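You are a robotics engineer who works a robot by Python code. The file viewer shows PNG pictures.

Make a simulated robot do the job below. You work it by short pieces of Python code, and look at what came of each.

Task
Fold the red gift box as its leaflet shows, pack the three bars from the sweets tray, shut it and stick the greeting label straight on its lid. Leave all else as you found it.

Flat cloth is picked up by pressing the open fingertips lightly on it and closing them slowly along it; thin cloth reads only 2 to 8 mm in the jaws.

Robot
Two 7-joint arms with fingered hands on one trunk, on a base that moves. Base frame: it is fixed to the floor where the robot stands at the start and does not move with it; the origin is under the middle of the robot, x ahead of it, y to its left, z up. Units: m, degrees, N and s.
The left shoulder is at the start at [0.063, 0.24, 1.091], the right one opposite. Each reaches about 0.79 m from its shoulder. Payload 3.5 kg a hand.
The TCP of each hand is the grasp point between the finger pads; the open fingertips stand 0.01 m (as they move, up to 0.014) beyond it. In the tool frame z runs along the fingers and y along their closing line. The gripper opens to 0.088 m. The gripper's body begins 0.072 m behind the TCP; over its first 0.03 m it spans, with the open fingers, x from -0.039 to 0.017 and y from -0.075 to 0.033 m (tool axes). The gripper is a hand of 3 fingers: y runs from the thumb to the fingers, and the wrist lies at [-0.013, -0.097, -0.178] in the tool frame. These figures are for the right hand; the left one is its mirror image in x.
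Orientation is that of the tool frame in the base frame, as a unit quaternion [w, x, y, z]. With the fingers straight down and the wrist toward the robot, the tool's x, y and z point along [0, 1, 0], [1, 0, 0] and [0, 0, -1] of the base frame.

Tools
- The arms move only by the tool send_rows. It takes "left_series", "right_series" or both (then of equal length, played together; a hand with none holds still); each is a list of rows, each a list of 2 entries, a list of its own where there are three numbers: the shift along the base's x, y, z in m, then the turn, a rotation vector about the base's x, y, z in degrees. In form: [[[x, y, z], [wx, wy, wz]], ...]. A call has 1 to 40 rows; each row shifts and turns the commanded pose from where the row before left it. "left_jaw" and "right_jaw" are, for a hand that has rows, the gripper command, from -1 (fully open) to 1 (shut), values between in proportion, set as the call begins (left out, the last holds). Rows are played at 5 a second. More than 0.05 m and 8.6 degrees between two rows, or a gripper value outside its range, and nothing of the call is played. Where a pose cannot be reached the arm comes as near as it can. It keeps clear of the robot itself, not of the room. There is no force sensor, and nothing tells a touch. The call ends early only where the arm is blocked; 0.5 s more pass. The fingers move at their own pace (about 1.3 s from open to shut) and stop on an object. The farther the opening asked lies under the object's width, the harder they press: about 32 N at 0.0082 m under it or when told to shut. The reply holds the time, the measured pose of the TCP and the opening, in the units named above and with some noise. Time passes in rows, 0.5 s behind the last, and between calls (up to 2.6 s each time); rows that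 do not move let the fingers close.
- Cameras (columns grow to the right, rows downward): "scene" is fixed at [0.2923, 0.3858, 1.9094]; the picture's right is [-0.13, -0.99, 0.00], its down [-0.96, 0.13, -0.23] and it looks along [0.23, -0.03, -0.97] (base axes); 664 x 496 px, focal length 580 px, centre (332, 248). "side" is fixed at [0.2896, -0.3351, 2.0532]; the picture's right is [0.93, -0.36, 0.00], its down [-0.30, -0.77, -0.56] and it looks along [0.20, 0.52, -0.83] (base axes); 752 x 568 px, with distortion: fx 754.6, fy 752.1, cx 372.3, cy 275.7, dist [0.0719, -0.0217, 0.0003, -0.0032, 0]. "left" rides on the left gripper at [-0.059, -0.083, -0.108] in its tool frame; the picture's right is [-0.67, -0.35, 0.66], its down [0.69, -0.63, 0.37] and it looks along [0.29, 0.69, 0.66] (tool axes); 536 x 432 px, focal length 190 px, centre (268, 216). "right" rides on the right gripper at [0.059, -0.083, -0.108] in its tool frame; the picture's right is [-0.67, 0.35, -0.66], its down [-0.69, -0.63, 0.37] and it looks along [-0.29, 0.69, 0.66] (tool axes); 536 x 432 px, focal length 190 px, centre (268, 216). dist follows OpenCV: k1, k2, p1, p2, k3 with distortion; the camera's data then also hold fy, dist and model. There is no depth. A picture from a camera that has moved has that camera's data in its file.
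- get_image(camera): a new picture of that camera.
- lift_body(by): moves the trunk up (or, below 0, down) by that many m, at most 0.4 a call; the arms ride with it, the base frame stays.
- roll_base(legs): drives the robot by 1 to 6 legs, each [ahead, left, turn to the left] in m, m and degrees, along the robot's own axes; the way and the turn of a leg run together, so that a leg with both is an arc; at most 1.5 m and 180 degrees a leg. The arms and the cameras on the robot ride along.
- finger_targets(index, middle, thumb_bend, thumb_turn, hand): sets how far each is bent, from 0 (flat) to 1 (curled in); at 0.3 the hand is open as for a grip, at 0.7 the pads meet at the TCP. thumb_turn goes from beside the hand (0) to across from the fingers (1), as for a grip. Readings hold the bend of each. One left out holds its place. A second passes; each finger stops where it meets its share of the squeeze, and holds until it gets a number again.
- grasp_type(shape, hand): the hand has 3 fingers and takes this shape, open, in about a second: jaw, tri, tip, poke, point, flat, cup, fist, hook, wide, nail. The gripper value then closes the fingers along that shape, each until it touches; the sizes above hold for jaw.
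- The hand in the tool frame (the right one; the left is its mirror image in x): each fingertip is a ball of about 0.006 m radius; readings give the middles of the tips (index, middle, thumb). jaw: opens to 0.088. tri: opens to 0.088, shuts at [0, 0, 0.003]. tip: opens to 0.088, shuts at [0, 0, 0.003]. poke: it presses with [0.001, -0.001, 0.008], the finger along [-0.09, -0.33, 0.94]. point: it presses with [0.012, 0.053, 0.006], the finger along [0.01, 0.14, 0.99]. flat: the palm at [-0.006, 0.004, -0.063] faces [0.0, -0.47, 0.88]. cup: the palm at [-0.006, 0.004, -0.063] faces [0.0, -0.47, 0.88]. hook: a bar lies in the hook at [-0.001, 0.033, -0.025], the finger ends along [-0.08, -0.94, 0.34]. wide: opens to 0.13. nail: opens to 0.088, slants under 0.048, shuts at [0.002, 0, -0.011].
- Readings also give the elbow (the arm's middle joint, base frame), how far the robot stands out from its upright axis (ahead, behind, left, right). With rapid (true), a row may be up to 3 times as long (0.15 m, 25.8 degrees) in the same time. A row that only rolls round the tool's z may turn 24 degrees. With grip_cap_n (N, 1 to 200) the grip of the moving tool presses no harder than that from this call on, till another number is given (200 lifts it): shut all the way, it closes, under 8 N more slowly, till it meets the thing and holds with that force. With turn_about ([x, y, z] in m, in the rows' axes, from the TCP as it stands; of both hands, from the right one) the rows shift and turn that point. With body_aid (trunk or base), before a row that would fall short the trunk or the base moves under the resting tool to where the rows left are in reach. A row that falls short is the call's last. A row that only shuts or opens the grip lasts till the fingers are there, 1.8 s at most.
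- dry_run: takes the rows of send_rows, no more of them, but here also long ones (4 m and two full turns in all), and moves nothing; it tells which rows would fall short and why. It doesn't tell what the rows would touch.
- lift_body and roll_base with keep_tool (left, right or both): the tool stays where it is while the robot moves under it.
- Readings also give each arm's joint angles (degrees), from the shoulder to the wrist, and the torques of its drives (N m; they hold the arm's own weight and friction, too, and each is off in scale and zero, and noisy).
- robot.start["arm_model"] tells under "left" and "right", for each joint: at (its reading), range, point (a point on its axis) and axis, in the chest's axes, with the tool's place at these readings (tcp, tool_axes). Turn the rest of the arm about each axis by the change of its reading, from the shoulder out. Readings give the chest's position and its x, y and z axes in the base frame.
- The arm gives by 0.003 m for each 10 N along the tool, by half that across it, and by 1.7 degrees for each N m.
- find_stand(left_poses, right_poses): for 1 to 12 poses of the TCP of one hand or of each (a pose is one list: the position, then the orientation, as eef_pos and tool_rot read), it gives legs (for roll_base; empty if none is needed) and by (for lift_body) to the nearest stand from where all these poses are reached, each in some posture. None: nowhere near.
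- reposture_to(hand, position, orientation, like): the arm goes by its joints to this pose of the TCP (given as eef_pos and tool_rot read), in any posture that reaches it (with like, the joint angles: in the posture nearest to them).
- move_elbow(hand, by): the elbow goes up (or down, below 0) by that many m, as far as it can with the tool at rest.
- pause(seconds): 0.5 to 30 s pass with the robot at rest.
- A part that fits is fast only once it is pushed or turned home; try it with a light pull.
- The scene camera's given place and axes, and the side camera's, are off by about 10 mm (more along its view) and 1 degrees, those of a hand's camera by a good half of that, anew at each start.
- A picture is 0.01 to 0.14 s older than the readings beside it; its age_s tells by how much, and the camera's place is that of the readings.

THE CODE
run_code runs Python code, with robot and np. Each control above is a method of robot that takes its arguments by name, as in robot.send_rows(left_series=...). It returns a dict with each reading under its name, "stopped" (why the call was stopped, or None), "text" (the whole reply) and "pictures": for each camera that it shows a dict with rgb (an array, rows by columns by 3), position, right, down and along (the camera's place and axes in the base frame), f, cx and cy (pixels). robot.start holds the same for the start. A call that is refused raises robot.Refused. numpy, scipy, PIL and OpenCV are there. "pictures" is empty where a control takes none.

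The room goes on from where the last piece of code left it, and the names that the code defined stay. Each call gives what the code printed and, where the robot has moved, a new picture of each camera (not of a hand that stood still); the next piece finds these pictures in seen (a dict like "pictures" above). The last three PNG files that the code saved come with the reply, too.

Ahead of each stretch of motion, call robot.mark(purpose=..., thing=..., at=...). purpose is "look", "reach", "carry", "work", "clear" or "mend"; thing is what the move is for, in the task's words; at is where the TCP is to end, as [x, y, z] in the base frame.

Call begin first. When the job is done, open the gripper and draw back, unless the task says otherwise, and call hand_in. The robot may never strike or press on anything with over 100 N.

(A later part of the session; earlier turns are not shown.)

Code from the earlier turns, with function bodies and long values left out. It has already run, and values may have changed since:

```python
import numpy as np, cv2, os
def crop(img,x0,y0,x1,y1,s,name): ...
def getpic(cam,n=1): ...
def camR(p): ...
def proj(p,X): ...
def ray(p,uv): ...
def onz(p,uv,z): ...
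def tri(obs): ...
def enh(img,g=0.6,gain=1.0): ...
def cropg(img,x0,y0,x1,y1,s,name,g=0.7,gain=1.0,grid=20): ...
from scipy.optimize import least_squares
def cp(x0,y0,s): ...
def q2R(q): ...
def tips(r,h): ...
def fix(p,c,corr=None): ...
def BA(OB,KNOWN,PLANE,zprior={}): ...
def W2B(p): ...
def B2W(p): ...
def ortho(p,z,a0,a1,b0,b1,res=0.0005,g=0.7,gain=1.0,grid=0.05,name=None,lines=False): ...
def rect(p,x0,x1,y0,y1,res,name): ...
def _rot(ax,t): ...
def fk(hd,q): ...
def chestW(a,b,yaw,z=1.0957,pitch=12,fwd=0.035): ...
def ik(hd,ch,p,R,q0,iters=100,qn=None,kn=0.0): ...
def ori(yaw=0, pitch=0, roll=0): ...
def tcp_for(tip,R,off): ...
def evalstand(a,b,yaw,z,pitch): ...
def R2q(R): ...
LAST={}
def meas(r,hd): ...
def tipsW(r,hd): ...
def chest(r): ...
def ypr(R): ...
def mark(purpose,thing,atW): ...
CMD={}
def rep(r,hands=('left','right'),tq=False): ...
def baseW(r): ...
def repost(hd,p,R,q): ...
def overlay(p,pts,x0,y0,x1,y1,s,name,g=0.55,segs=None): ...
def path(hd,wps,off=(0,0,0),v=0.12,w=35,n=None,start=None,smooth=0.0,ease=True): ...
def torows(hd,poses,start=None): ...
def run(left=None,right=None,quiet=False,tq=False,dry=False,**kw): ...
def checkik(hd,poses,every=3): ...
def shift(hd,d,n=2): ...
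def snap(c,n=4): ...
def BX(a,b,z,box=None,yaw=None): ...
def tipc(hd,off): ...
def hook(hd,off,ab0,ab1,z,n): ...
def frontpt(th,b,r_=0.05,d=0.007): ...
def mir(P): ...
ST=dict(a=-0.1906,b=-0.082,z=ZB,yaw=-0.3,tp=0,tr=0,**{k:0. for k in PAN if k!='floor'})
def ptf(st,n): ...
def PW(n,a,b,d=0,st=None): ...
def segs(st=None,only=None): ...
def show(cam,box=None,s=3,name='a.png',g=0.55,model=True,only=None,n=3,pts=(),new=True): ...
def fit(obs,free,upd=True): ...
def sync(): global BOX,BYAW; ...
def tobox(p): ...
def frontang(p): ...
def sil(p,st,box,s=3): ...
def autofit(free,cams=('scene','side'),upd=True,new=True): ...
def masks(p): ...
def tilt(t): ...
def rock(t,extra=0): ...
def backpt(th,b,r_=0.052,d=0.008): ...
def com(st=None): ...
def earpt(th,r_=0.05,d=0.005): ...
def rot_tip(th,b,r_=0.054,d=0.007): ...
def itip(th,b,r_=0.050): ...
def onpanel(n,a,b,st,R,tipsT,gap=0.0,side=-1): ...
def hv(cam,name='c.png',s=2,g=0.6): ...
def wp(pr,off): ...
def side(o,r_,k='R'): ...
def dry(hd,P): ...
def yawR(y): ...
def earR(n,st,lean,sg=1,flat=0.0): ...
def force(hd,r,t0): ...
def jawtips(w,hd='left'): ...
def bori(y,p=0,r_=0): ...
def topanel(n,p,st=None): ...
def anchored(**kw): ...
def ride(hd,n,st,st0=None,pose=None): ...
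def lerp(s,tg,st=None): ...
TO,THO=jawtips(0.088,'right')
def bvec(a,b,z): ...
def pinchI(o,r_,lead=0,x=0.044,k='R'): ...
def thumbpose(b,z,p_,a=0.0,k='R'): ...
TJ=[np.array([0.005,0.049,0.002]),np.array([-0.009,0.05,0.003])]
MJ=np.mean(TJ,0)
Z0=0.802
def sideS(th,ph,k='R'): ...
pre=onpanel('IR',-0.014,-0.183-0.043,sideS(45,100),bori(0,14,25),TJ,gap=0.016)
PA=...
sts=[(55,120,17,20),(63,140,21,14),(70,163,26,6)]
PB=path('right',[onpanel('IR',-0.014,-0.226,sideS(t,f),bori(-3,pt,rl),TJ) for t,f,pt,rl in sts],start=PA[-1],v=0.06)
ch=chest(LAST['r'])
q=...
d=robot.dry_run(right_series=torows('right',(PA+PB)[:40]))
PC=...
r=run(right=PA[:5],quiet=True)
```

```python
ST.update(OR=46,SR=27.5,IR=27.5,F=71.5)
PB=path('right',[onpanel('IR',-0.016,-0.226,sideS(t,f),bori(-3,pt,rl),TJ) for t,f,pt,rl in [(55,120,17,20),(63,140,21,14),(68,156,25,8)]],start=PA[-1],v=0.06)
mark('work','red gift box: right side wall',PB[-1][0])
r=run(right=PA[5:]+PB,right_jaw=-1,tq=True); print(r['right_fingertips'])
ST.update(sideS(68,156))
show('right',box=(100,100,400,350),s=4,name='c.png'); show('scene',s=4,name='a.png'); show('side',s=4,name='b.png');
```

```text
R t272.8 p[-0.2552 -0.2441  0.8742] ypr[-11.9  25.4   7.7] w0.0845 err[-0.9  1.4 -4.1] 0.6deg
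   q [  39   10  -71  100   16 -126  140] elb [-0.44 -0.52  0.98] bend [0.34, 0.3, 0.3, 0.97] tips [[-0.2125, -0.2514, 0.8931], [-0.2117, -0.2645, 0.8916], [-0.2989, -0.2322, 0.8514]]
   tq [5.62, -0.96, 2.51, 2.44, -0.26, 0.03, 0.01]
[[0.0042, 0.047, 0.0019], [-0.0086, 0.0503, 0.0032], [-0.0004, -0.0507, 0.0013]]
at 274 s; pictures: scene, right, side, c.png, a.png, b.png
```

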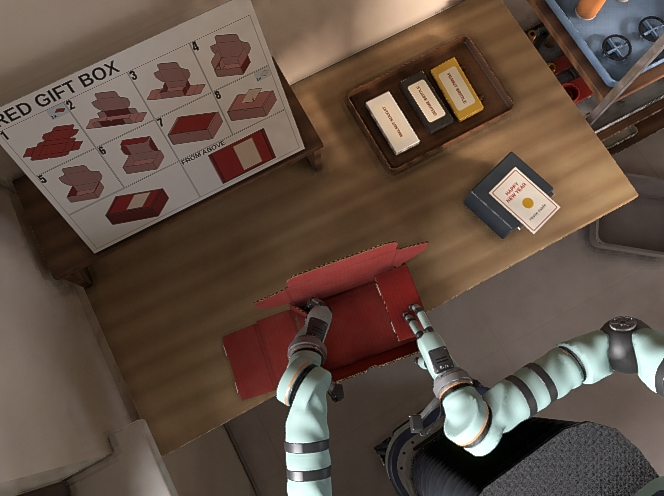

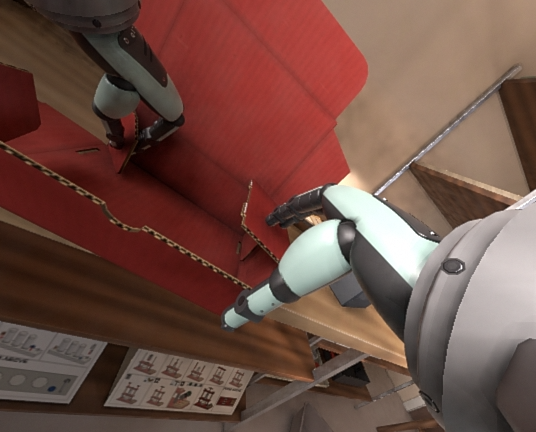

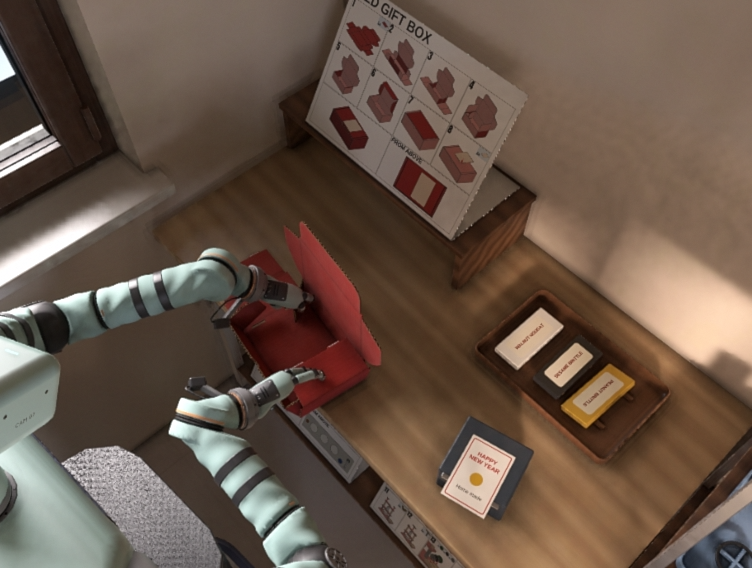

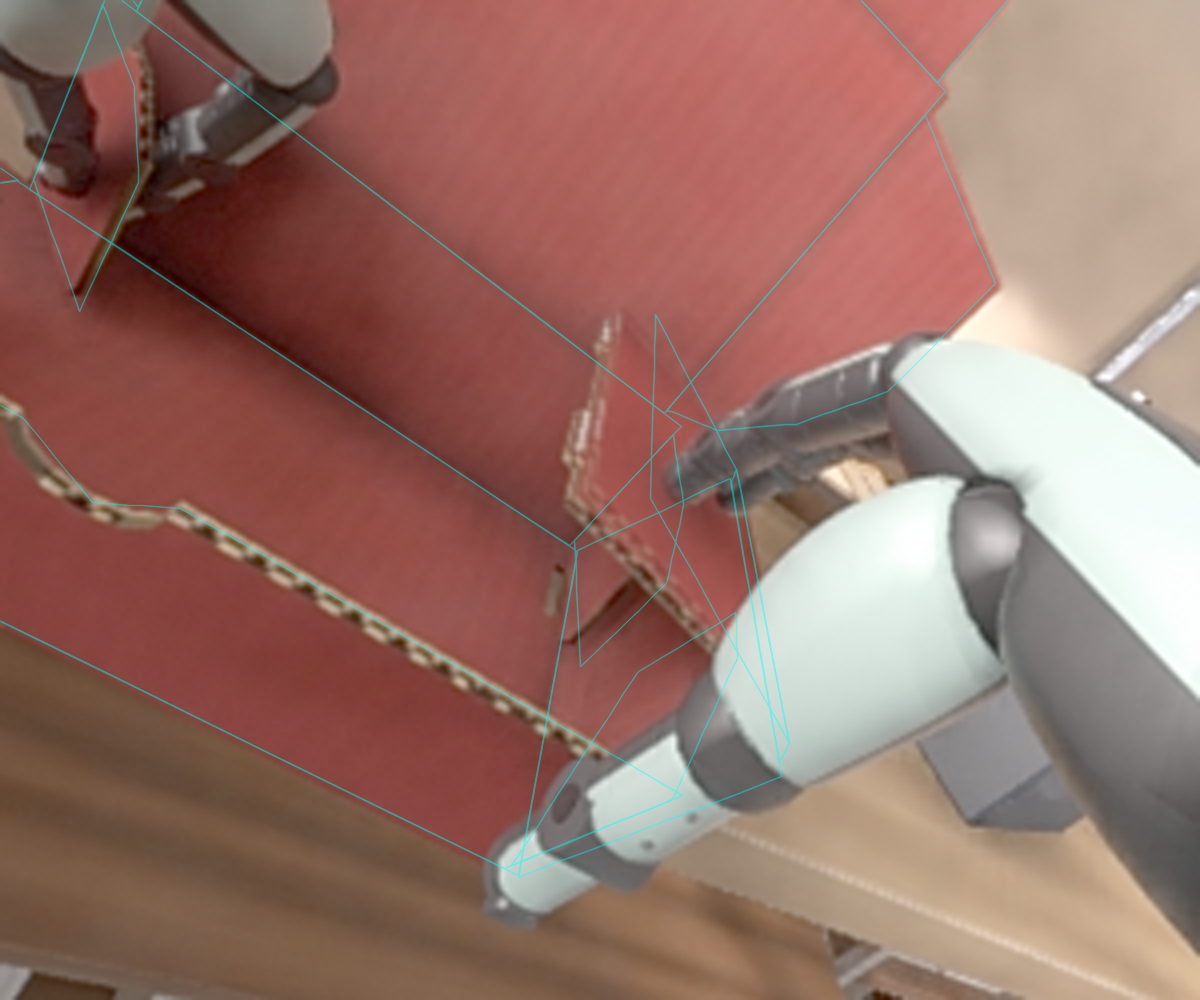

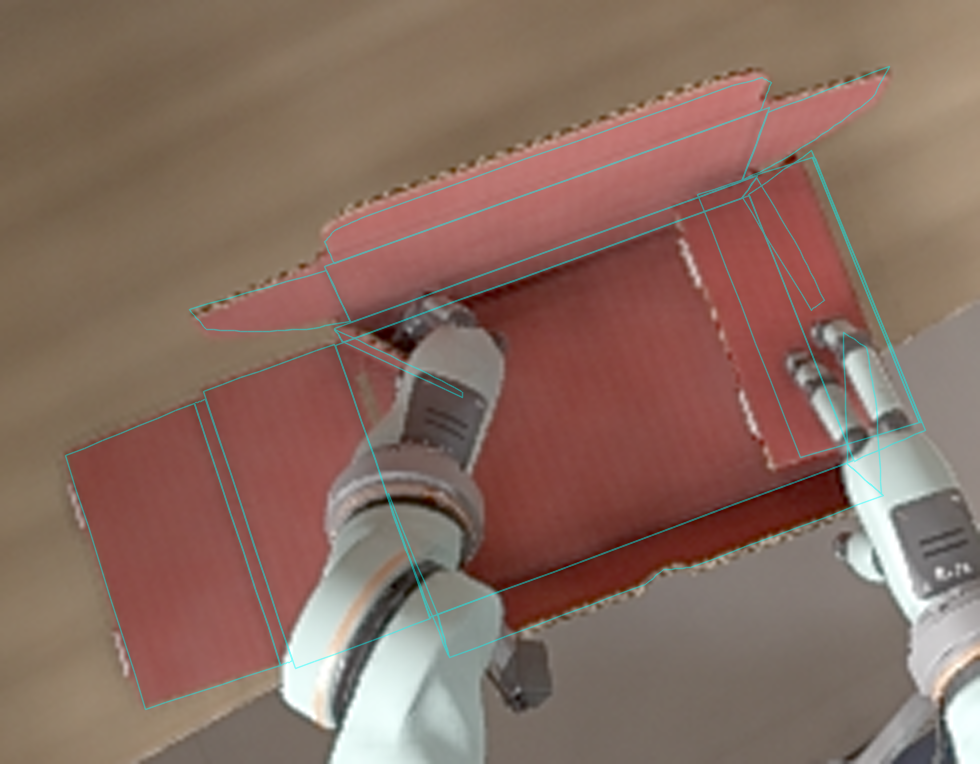

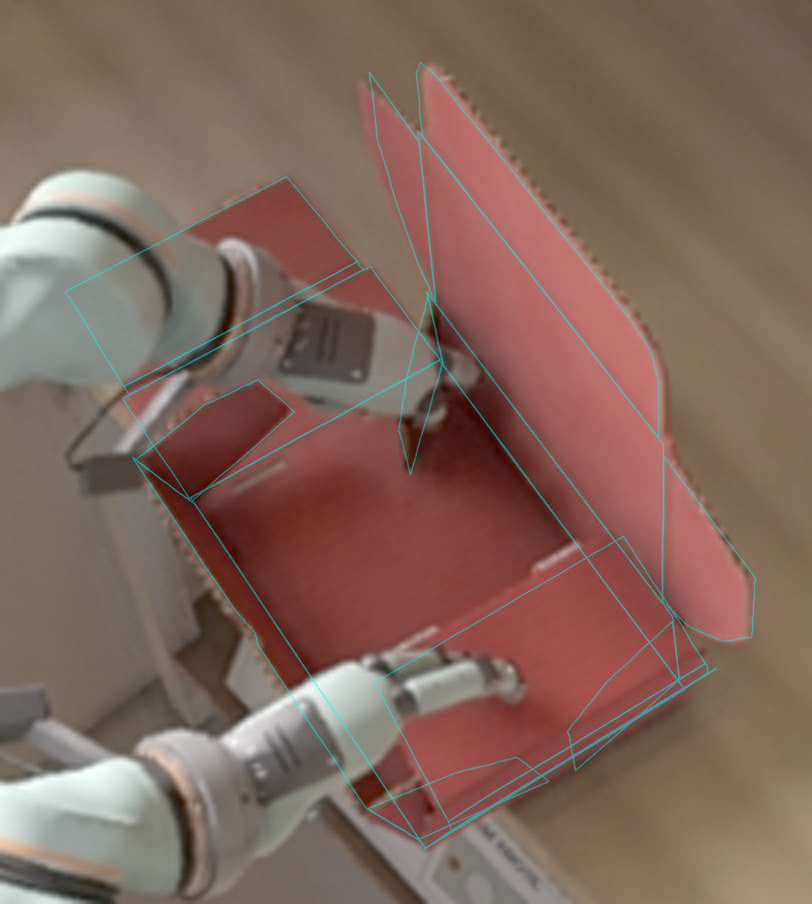

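```python
obs=[('scene',(770,468),'IR',-0.0633,-0.2495),('scene',(678,215),'IR',0.0633,-0.2495),('scene',(803,160),'OR',0.07,-0.177),
('right',(616,314),'IR',0.0633,-0.2495),('right',(572,502),'IR',-0.0633,-0.2495),('right',(178,514),'F',-0.137,-0.011),('side',(604,532),'IR',0.0633,-0.2495),('side',(367,808),'F',-0.137,-0.105)]
fit(obs,['F','OR','IR'],True); ST['SR']=ST['IR']=(ST['SR']+ST['IR'])/2; fit(obs,['F','OR','IR'],True)
print(ST); T=tipsW(r,'right')
print([np.round(topanel('IR',t),4) for t in T[:2]],np.round(topanel('F',T[2]),4),np.round(tobox(T[2]),4))
for n,a,b in [('FR',-0.132,-0.145),('FR',-0.119,-0.17),('BR',0.132,-0.145)]: print(n,np.round(topanel('IR',PW(n,a,b,0,ST)),4))
```

```text
{'F': 70.8, 'OR': 73.7, 'IR': 48.9} res [ 1.3 -0.2 -1.1 -2.2 -0.9 -1.7 -1.   0.5  0.  -0.2 -0.4 -0.7  1.5 -0.8
 -0.8 -0. ]
{'F': 70.8, 'OR': 73.5, 'IR': 46.5} res [ 1.3 -0.2 -1.1 -2.2 -0.8 -1.7 -1.   0.5  0.  -0.2 -0.4 -0.7  1.5 -0.8
 -0.8 -0. ]
{'a': -0.1799822797639586, 'b': -0.1659834478160591, 'z': 0.802, 'yaw': -8.586068131589709, 'tp': 0, 'tr': 0, 'F': 70.84523803176494, 'B': 92.55951057987484, 'FL': 87.5536459918667, 'FR': 74, 'BL': 135, 'BR': 80, 'lid': -4, 'DL': -8, 'DR': -5, 'T': 0.0, 'OL': 0.0, 'SL': 0.0, 'IL': 0.0, 'OR': 73.52460200768442, 'SR': 46.46208839866743, 'IR': 46.45377931605563}
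[array([-0.0194, -0.2229, -0.0116]), array([-0.0166, -0.21  , -0.0132])] [-0.1287 -0.0832 -0.0199] [-0.1077 -0.0832  0.8514]
FR [-0.0537 -0.1923  0.001 ]
FR [-0.0267 -0.1846  0.0036]
BR [ 0.0274 -0.1937  0.0126]
at 274 s; pictures: none, as the robot has not moved
```

```python
pc,Rc=CMD['right']; fp=pc+Rc@MJ
P=path('right',[(fp,bori(-3,31,5))],off=MJ,n=2)
mark('work','red gift box: front wall upright',P[-1][0])
r=run(right=P,quiet=True)
r=robot.finger_targets(thumb_bend=0.5,hand='right'); LAST['r']=r; print(r['right_fingertips'],r['right_bend'])
T=tipsW(r,'right'); print(np.round([tobox(t) for t in T],4))
ST['F']=84
show('right',box=(0,60,400,360),s=3,name='c.png'); show('scene',s=4,name='a.png'); show('side',s=4,name='b.png');
```

```text
[[0.0048, 0.0349, 0.0054], [-0.0086, 0.0503, 0.0032], [0.0031, -0.0308, 0.0021]] [0.4, 0.3, 0.44, 0.97]
[[-0.0264 -0.087   0.8839]
 [-0.0151 -0.1019  0.8925]
 [-0.0842 -0.0828  0.8527]]
at 276 s; pictures: scene, right, side, c.png, a.png, b.png
```

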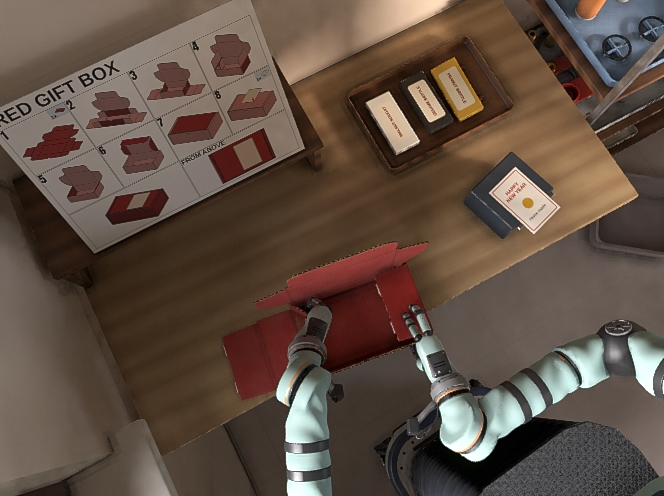

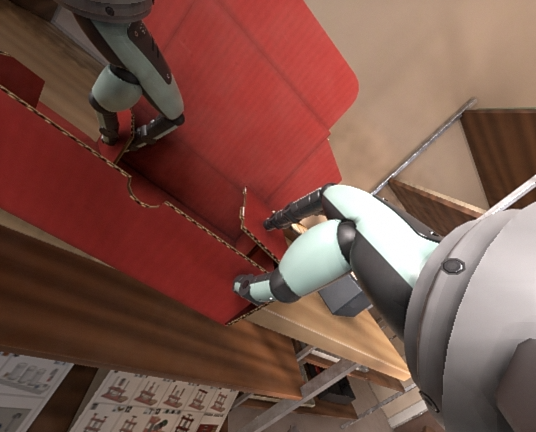

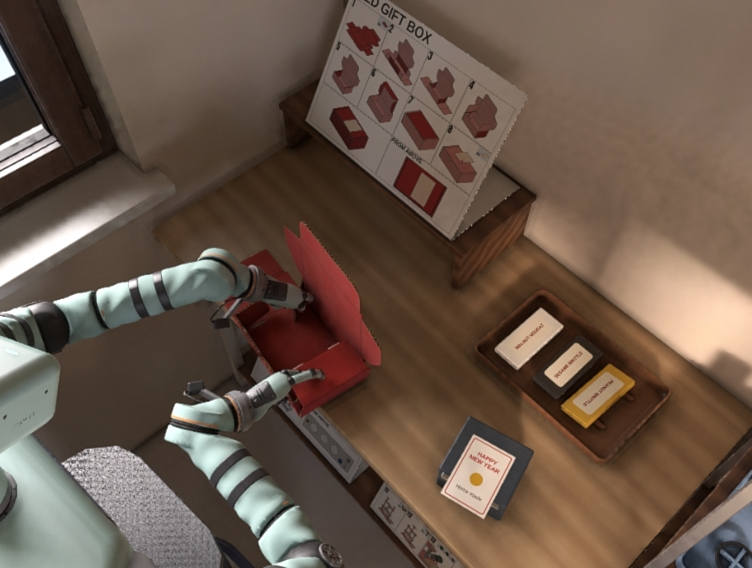

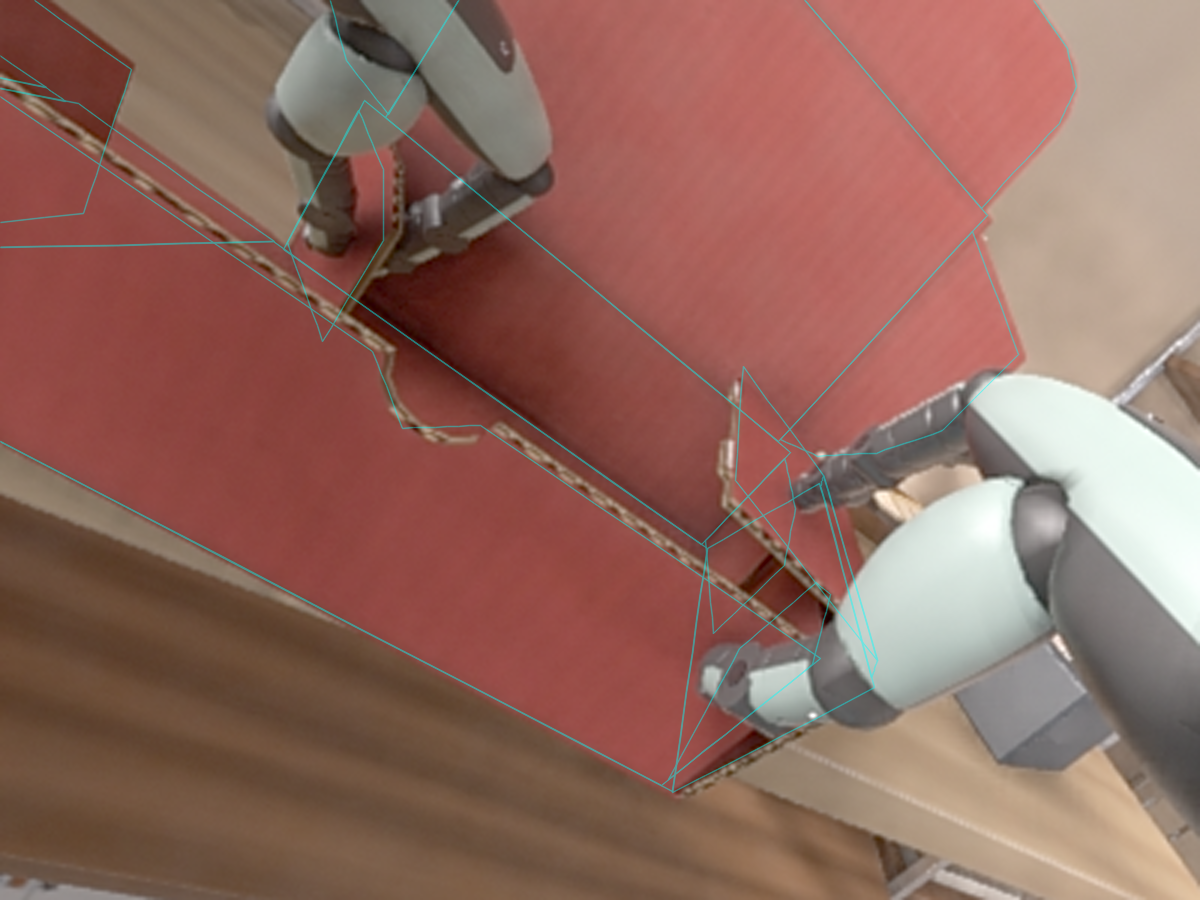

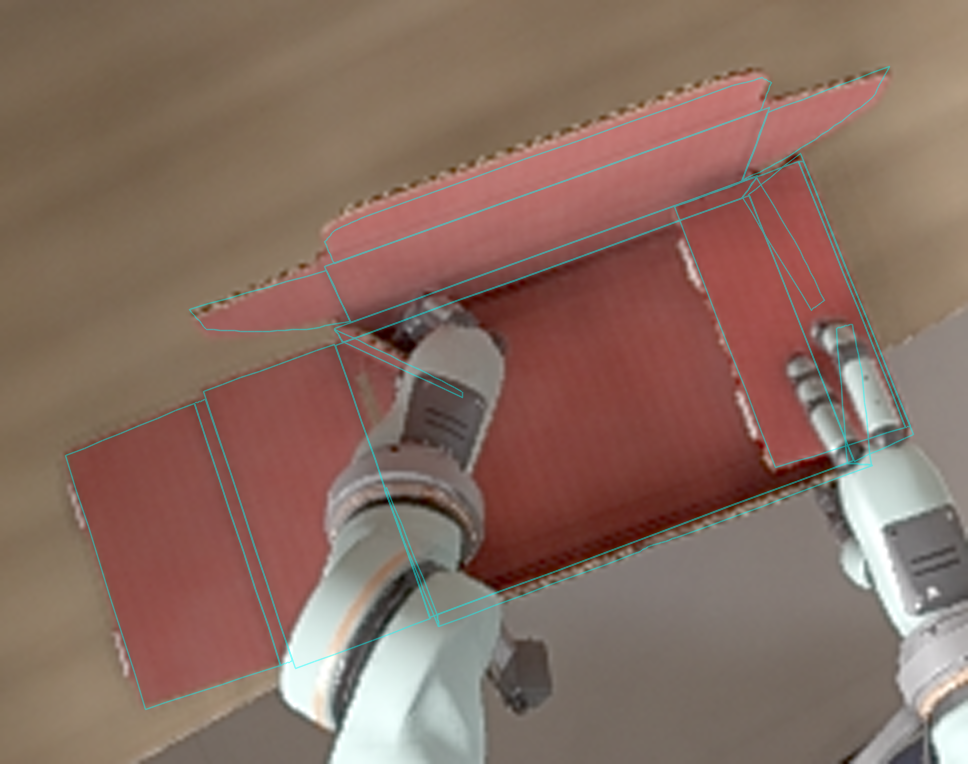

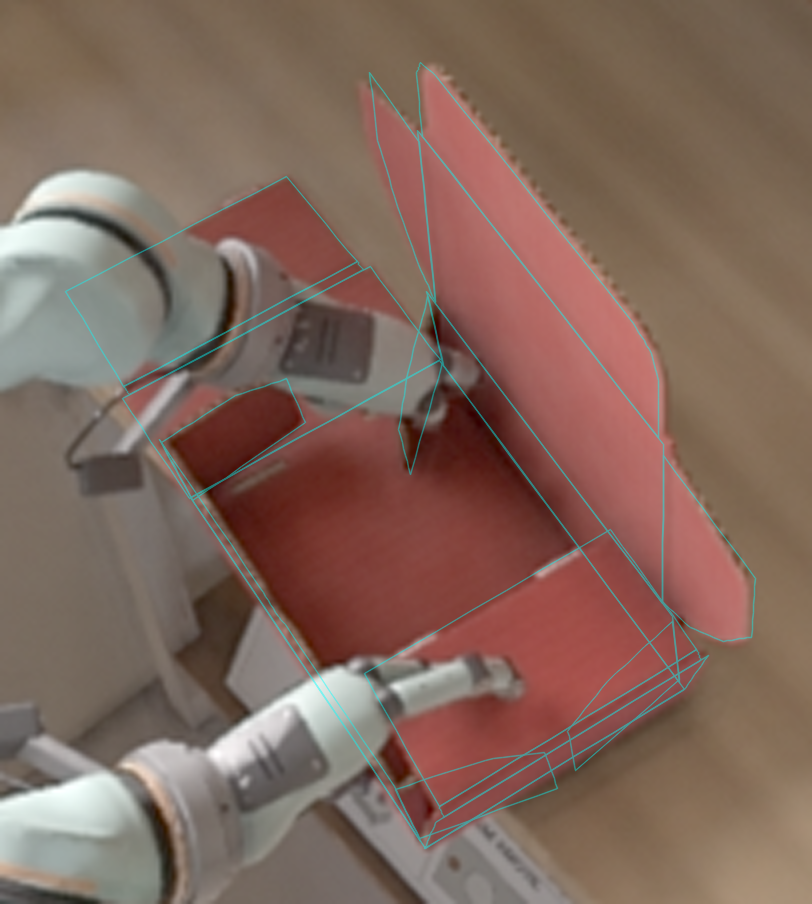

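```python
ST['F']=86
TT=np.array(LAST['r']['right_fingertips']); OFFR=CMD['right'][0]-meas(LAST['r'],'right')[0]; print(OFFR)
def twopt(th,mb,mz,roll,TT=TT,x0=(0,10)):
    """pose with thumb tip at box point th and the middle tip at (b,z)"""
    def res(x):
        R=bori(x[0],x[1],roll); d=yawR(-ST['yaw'])@(R@(TT[1]-TT[2]))
        return [th[1]+d[1]-mb,th[2]+d[2]-mz]
    s=least_squares(res,x0); R=bori(*s.x,roll)
    return BX(th[0],th[1],Z0+th[2])-R@TT[2]+OFFR,R
W1=[twopt((-0.0835,-0.083,0.046),-0.098,0.080,-3),twopt((-0.083,-0.082,0.040),-0.088,0.063,-12)]
for p,R in W1: print(ypr(R),np.round([tobox(p-OFFR+R@t)-[0,0,Z0] for t in TT],4).tolist())
P=path('right',W1,v=0.03,w=20); print(len(P)); checkik('right',P)
mark('work','red gift box: right inner wall rolled over',P[-1][0])
t0=np.array(LAST['r']['right_joint torques'])
r=run(right=P); print(r['right_fingertips'],force('right',r,t0))
T=tipsW(r,'right'); print(np.round([tobox(t)-[0,0,Z0] for t in T],4))
ST.update(sideS(80,205))
show('right',box=(0,60,400,360),s=3,name='c.png'); show('scene',s=4,name='a.png'); show('side',s=4,name='b.png');
```

```text
[-0.00045759 -0.0014749   0.00332426]
[-12.5  25.1  -3. ] [[-0.0226, -0.0842, 0.0708], [-0.0105, -0.098, 0.08], [-0.0835, -0.083, 0.046]]
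[ -7.8  15.8 -12. ] [[-0.019, -0.0764, 0.054], [-0.0046, -0.088, 0.063], [-0.083, -0.082, 0.04]]
8
right ik err 0.0002 margin 26 [  43.    3.  -66.   88.   29. -130.  123.] end [  43.    3.  -66.   88.   29. -130.  123.] elbow [-0.43 -0.49  0.99]
R t278.0 p[-0.2451 -0.2399  0.8535] ypr[ -7.6  16.2 -12.3] w0.0454 err[ 1.   1.1 -2.6] 0.6deg
   q [  43    4  -66   89   29 -130  123] elb [-0.43 -0.49  0.99] bend [0.41, 0.3, 0.5, 0.99] tips [[-0.2108, -0.2398, 0.8566], [-0.1971, -0.2524, 0.866], [-0.271, -0.2359, 0.8445]]
[[0.0038, 0.0338, 0.0056], [-0.0086, 0.0503, 0.0032], [0.0024, -0.0276, 0.0011]] [ 1.8 -1.7 -1.7]
[[-0.0194 -0.0776  0.0546]
 [-0.004  -0.088   0.064 ]
 [-0.0796 -0.0828  0.0425]]
at 278 s; pictures: scene, right, side, c.png, a.png, b.png
```

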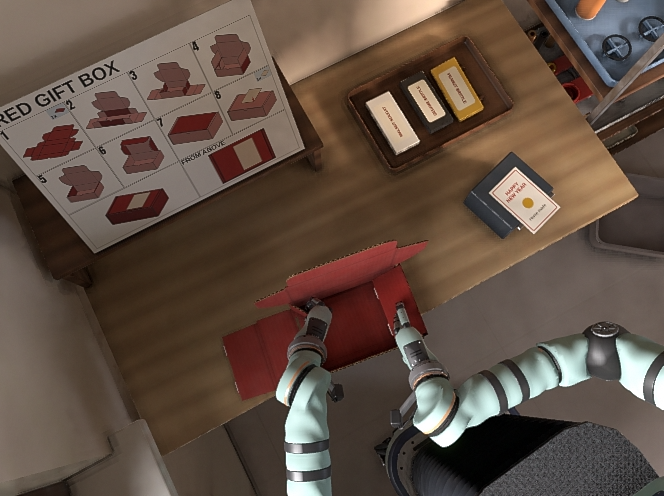

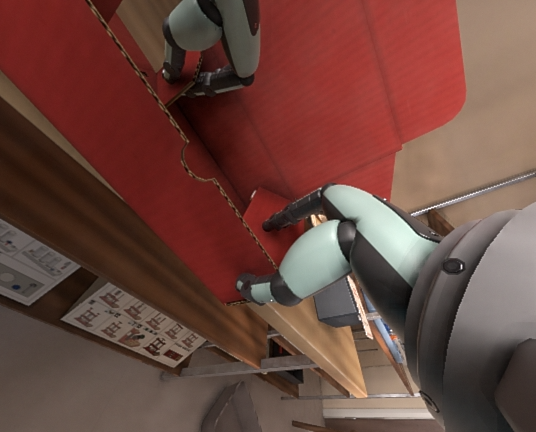

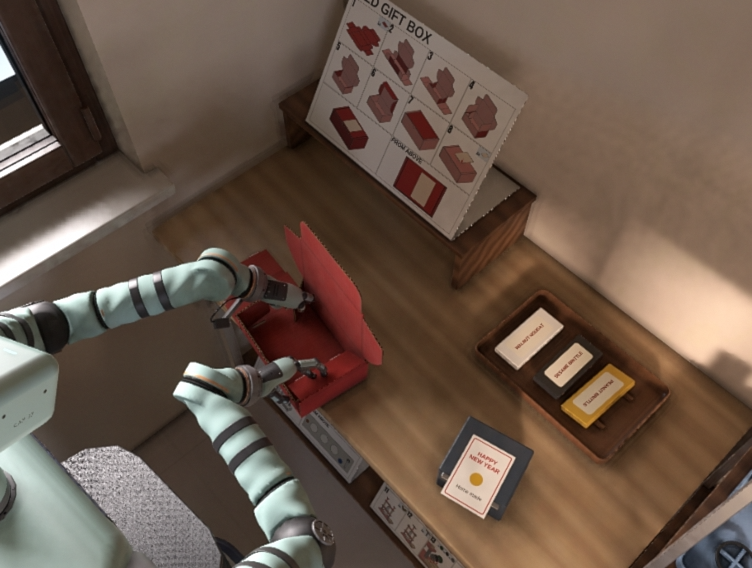

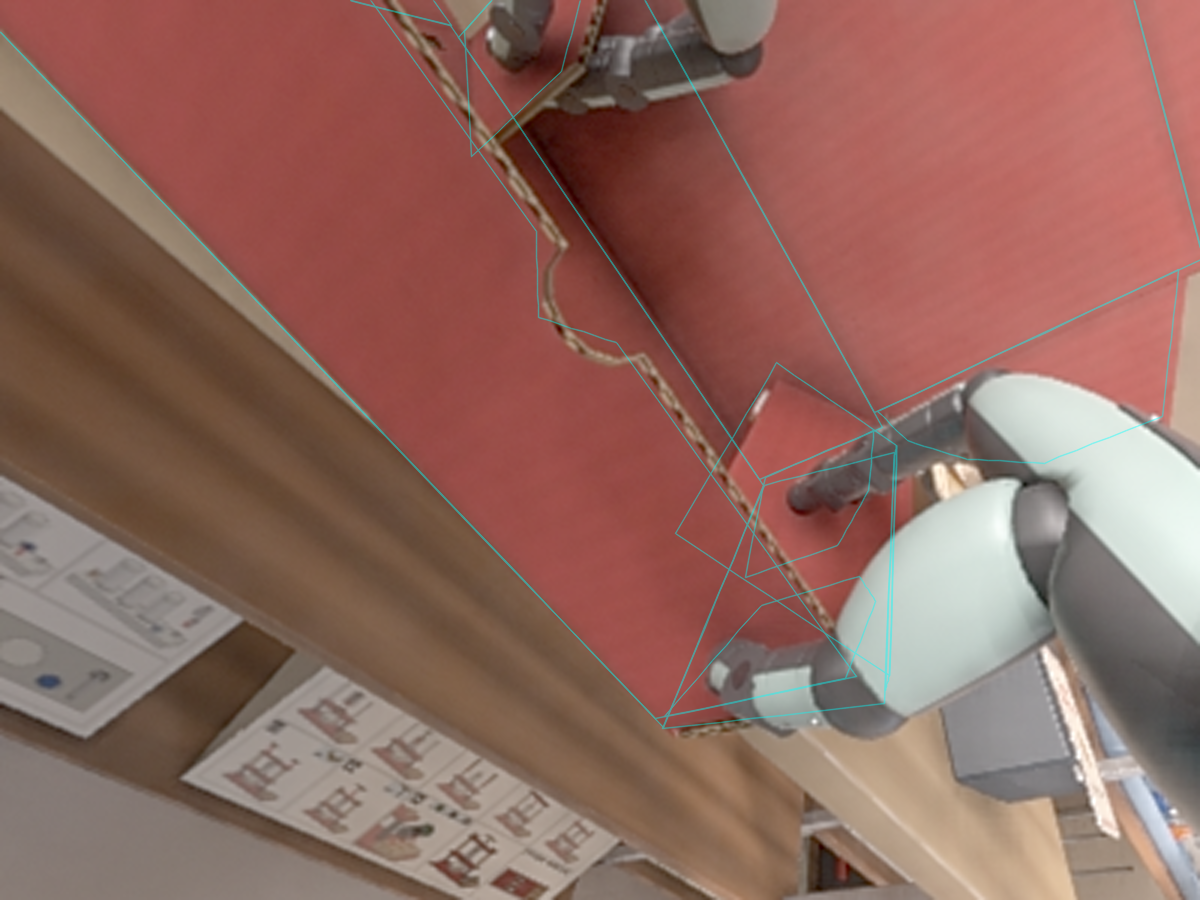

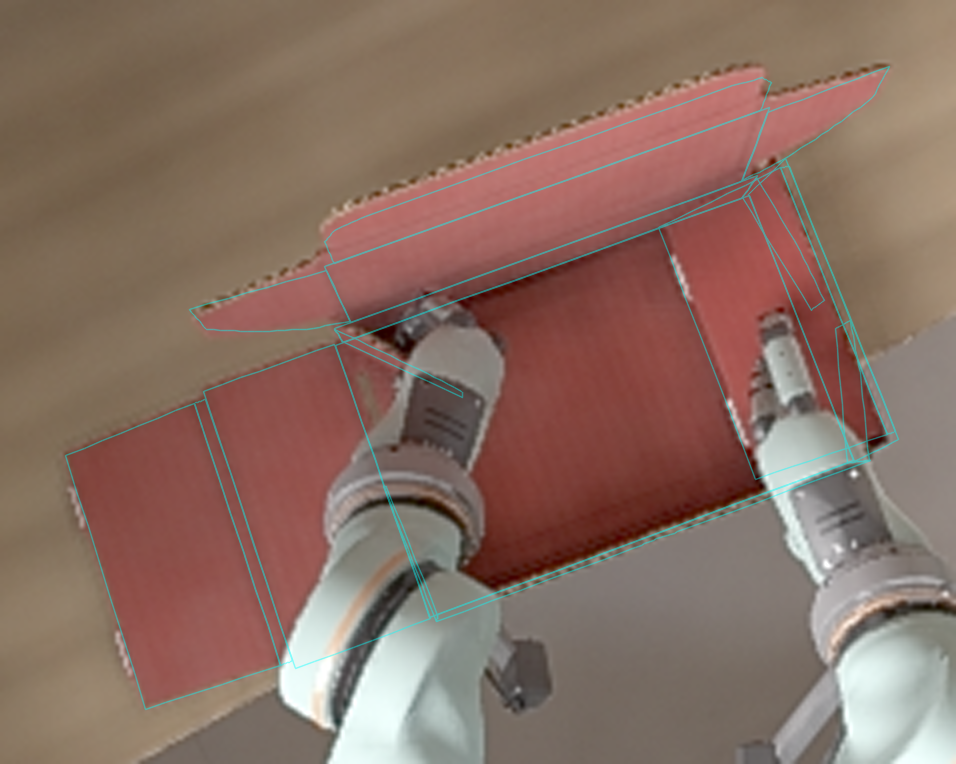

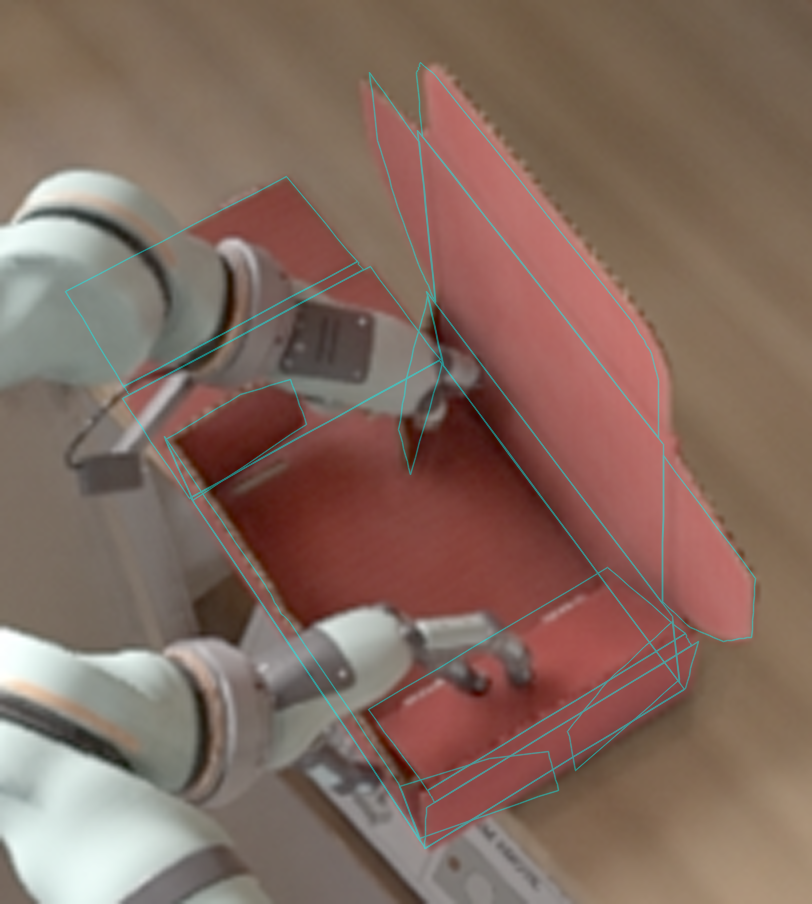

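```python
TT=np.array(LAST['r']['right_fingertips'])
W1=[twopt((-0.0805,-0.081,0.039),-0.085,0.048,-16,TT),twopt((-0.0805,-0.081,0.036),-0.087,0.036,-18,TT),twopt((-0.0805,-0.081,0.035),-0.091,0.029,-19,TT)]
for p,R in W1: print(ypr(R),np.round([tobox(p-OFFR+R@t)-[0,0,Z0] for t in TT],4).tolist(),np.round(p+R@[0.059,-0.083,-0.108],3))
P=path('right',W1,v=0.03,w=20); print(len(P)); checkik('right',P)
r=run(right=P); print(r['right_fingertips'],force('right',r,t0))
T=tipsW(r,'right'); print(np.round([tobox(t)-[0,0,Z0] for t in T],4))
ST.update(sideS(89,260)); ST['F']=89
show('right',box=(0,60,400,360),s=3,name='c.png'); show('scene',s=4,name='a.png'); show('side',s=4,name='b.png');
```

```text
[ -5.    6.1 -16. ] [[-0.0192, -0.0753, 0.0406], [-0.0024, -0.085, 0.048], [-0.0805, -0.081, 0.039]] [-0.331 -0.147  0.927]
[ -4.5  -1.1 -18. ] [[-0.0193, -0.0771, 0.0302], [-0.002, -0.087, 0.036], [-0.0805, -0.081, 0.036]] [-0.318 -0.144  0.929]
[ -5.9  -5.9 -19. ] [[-0.0199, -0.0803, 0.0243], [-0.0027, -0.091, 0.029], [-0.0805, -0.081, 0.035]] [-0.306 -0.141  0.93 ]
8
right ik err 0.0000 margin 19 [  46.   -4.  -53.   74.   46. -134.  114.] end [  46.   -4.  -53.   74.   46. -134.  114.] elbow [-0.43 -0.45  1.  ]
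R t279.9 p[-0.2444 -0.2401  0.8359] ypr[ -5.6  -5.5 -19.3] w0.0453 err[ 0.6  1.  -3.5] 0.6deg
   q [  48   -2  -55   76   49 -135  117] elb [-0.42 -0.46  1.  ] bend [0.41, 0.29, 0.5, 0.99] tips [[-0.2114, -0.2428, 0.826], [-0.1942, -0.2552, 0.8327], [-0.2706, -0.2355, 0.8364]]
[[0.0038, 0.0339, 0.0059], [-0.0084, 0.0518, 0.0014], [0.0018, -0.0265, 0.0014]] [1.5 0.  0.3]
[[-0.0196 -0.0807  0.024 ]
 [-0.0008 -0.0903  0.0307]
 [-0.0793 -0.0822  0.0344]]
at 280 s; pictures: scene, right, side, c.png, a.png, b.png
```

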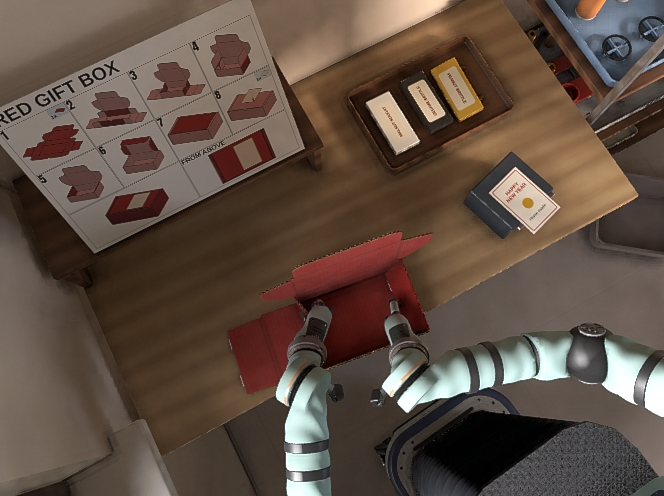

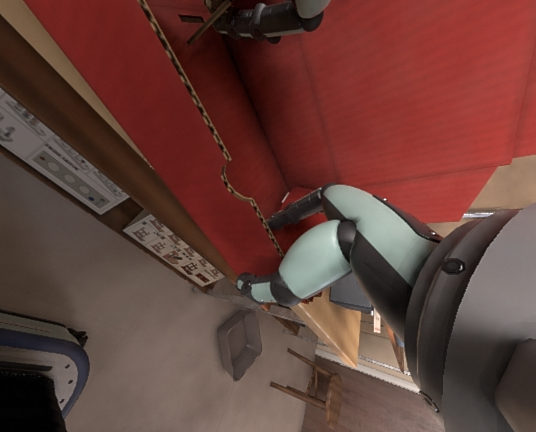

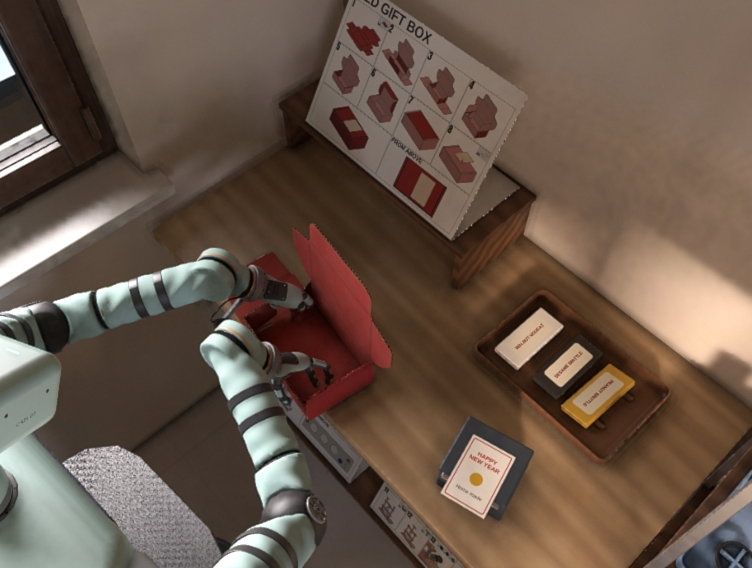

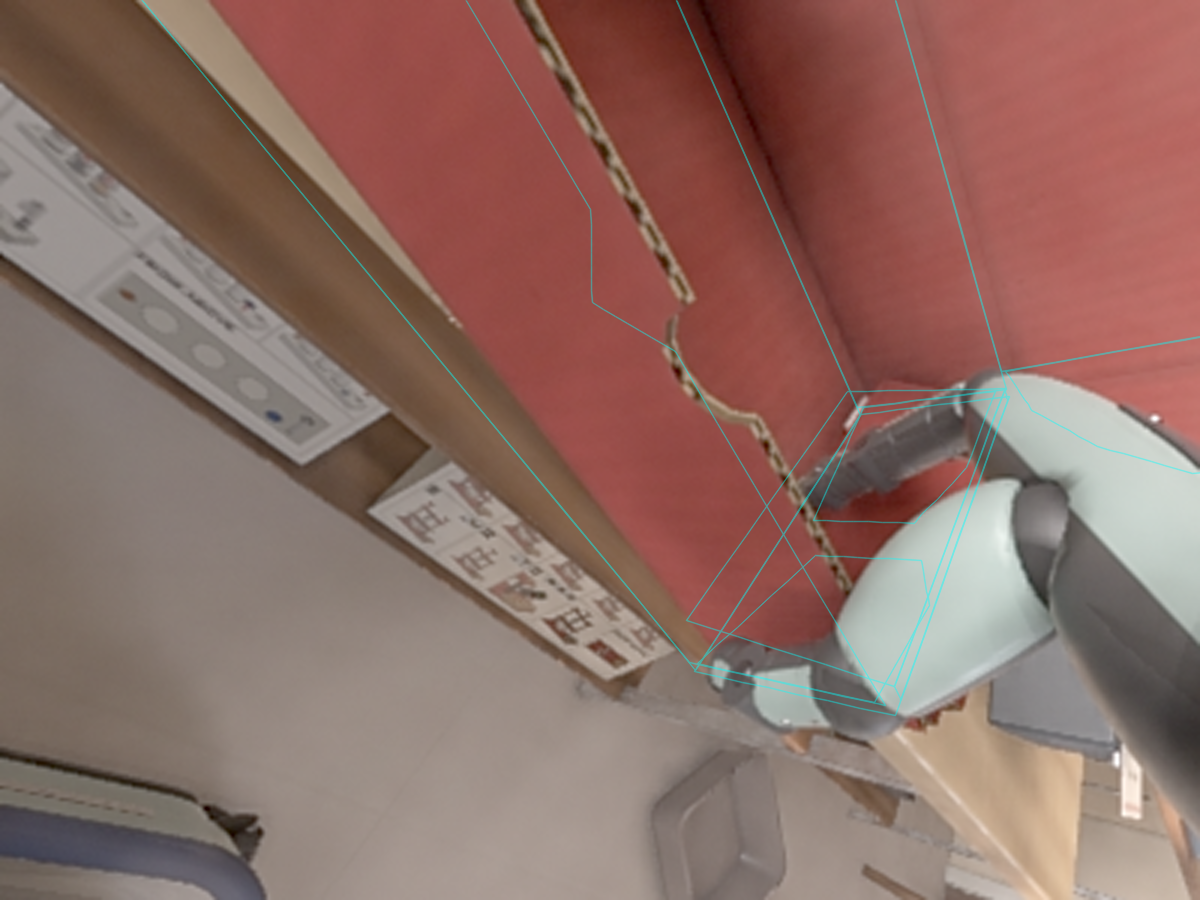

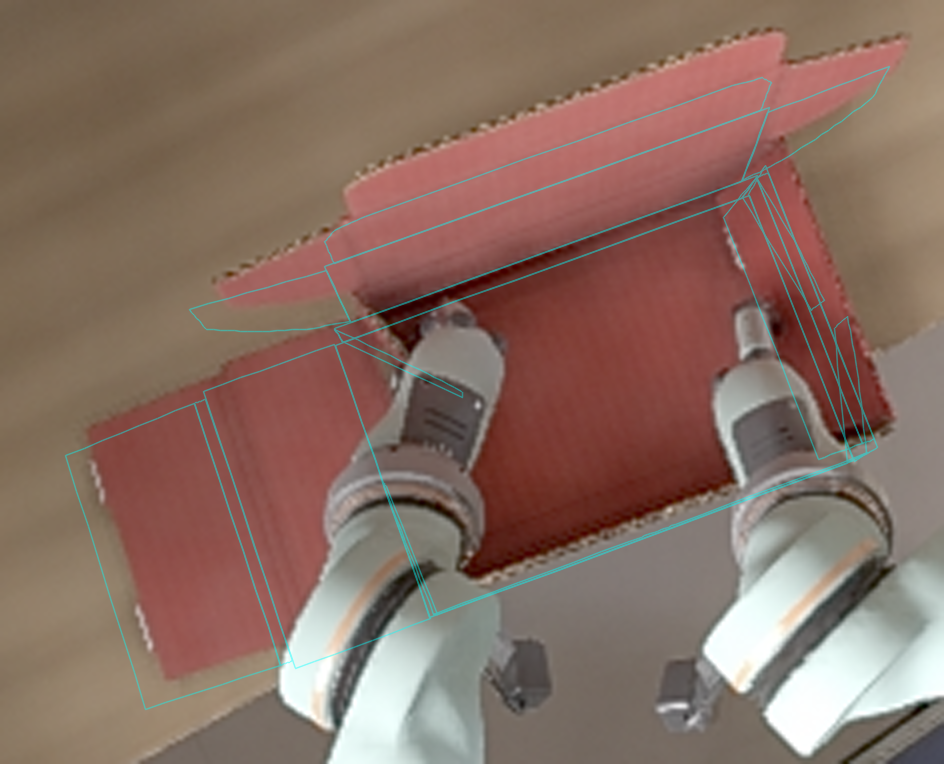

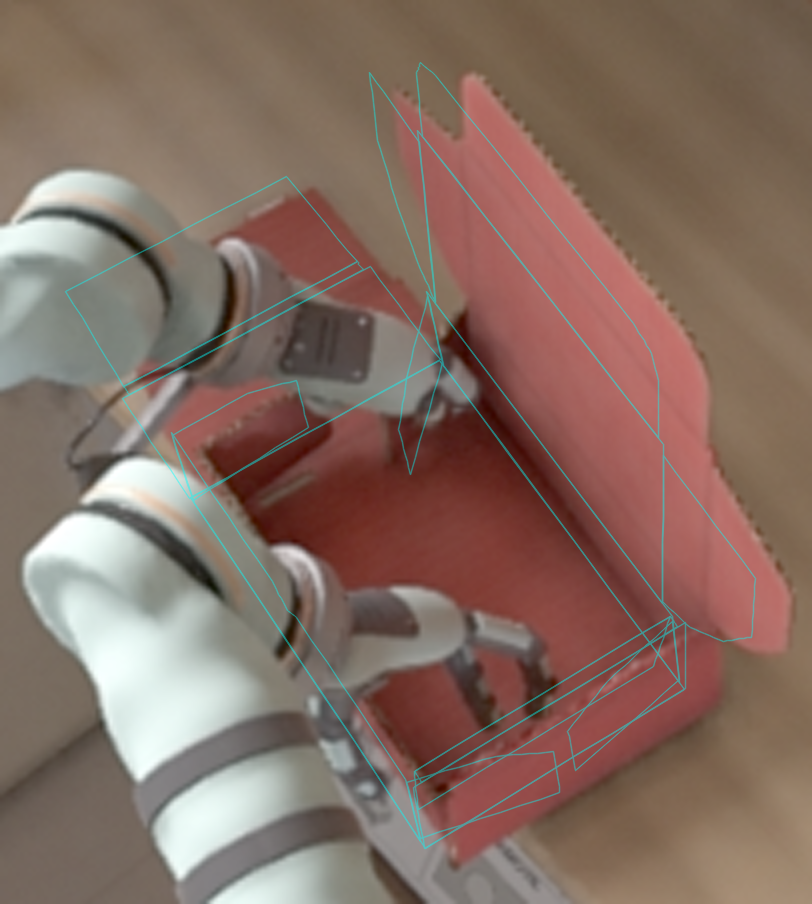

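```python
obs=[('scene',(87,428),'IL',0.0633,0.2495),('scene',(165,680),'IL',-0.0633,0.2495),('scene',(893,425),'OR',-0.07,-0.177),('scene',(783,140),'OR',0.07,-0.177),('scene',(717,200),'IR',0.0633,-0.2495),
('side',(315,187),'IL',0.0633,0.2495),('side',(203,447),'F',-0.137,0.105),('side',(455,863),'floor',-0.0695,-0.109),('side',(720,708),'floor',0.0695,-0.109),('side',(396,92),'DL',0.246,0.157),('side',(795,590),'DR',0.246,-0.157),('scene',(213,281),'DL',0.246,0.157),('scene',(908,36),'DR',0.246,-0.157),
('right',(692,298),'F',-0.137,0.011),('right',(755,420),'F',-0.137,-0.011)]
fit(obs,['a','b','yaw','F','B','OR','IR']); sync()
print(ST)
show('right',s=3,box=(0,60,400,360),name='c.png',new=False); show('scene',s=4,name='a.png',new=False); show('side',s=4,name='b.png',new=False);
T=tipsW(r,'right'); print(np.round([tobox(t)-[0,0,Z0] for t in T],4)); print([np.round(topanel('IR',t),4) for t in T[:2]])
rep(r)
```

```text
{'a': -0.1743, 'b': -0.1836, 'yaw': -8.2, 'F': 89.1, 'B': 92.6, 'OR': 93.3, 'IR': 71.2} res [ 1.5  0.7  2.5  0.6  0.3 -1.3 -0.8 -0.1 -0.  -0.1 -0.4  1.   0.   0.8
  1.8  0.9 -0.1 -0.8  1.2 -0.9  0.2  1.5  1.8 -0.3  2.  -0.5 -1.2  0.2
 -1.1 -2.6]
{'a': -0.17434018392705292, 'b': -0.18362155648976938, 'z': 0.802, 'yaw': -8.232605135179362, 'tp': 0, 'tr': 0, 'F': 89.06756594709927, 'B': 92.64076254993135, 'FL': 87.5536459918667, 'FR': 74, 'BL': 135, 'BR': 80, 'lid': -4, 'DL': -8, 'DR': -5, 'T': 0.0, 'OL': 0.0, 'SL': 0.0, 'IL': 0.0, 'OR': 93.27583744668287, 'SR': 85.5, 'IR': 71.19921766169085}
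[[-0.0282 -0.0639  0.024 ]
 [-0.0095 -0.0737  0.0307]
 [-0.0879 -0.0651  0.0344]]
[array([-0.0282, -0.2364, -0.018 ]), array([-0.0095, -0.2268, -0.0111])]
L t279.9 p[-0.1301 -0.0993  0.8334] ypr[-49.2   9.2  20.7] w0.0000 err[-1.1  0.4  2.7] 0.4deg
   q [ 30  29 -27  86  57 -54 -21] elb [-0.51  0.07  0.99] bend [0.72, 0.7, 0.68, 1.0] tips [[-0.1328, -0.1017, 0.8296], [-0.123, -0.0991, 0.8333], [-0.1314, -0.0924, 0.8315]]
R t279.9 p[-0.2444 -0.2401  0.8359] ypr[ -5.6  -5.5 -19.3] w0.0453 err[ 0.6  1.  -3.5] 0.6deg
   q [  48   -2  -55   76   49 -135  117] elb [-0.42 -0.46  1.  ] bend [0.41, 0.29, 0.5, 0.99] tips [[-0.2114, -0.2428, 0.826], [-0.1942, -0.2552, 0.8327], [-0.2706, -0.2355, 0.8364]]
at 280 s; pictures: c.png, a.png, b.png
```

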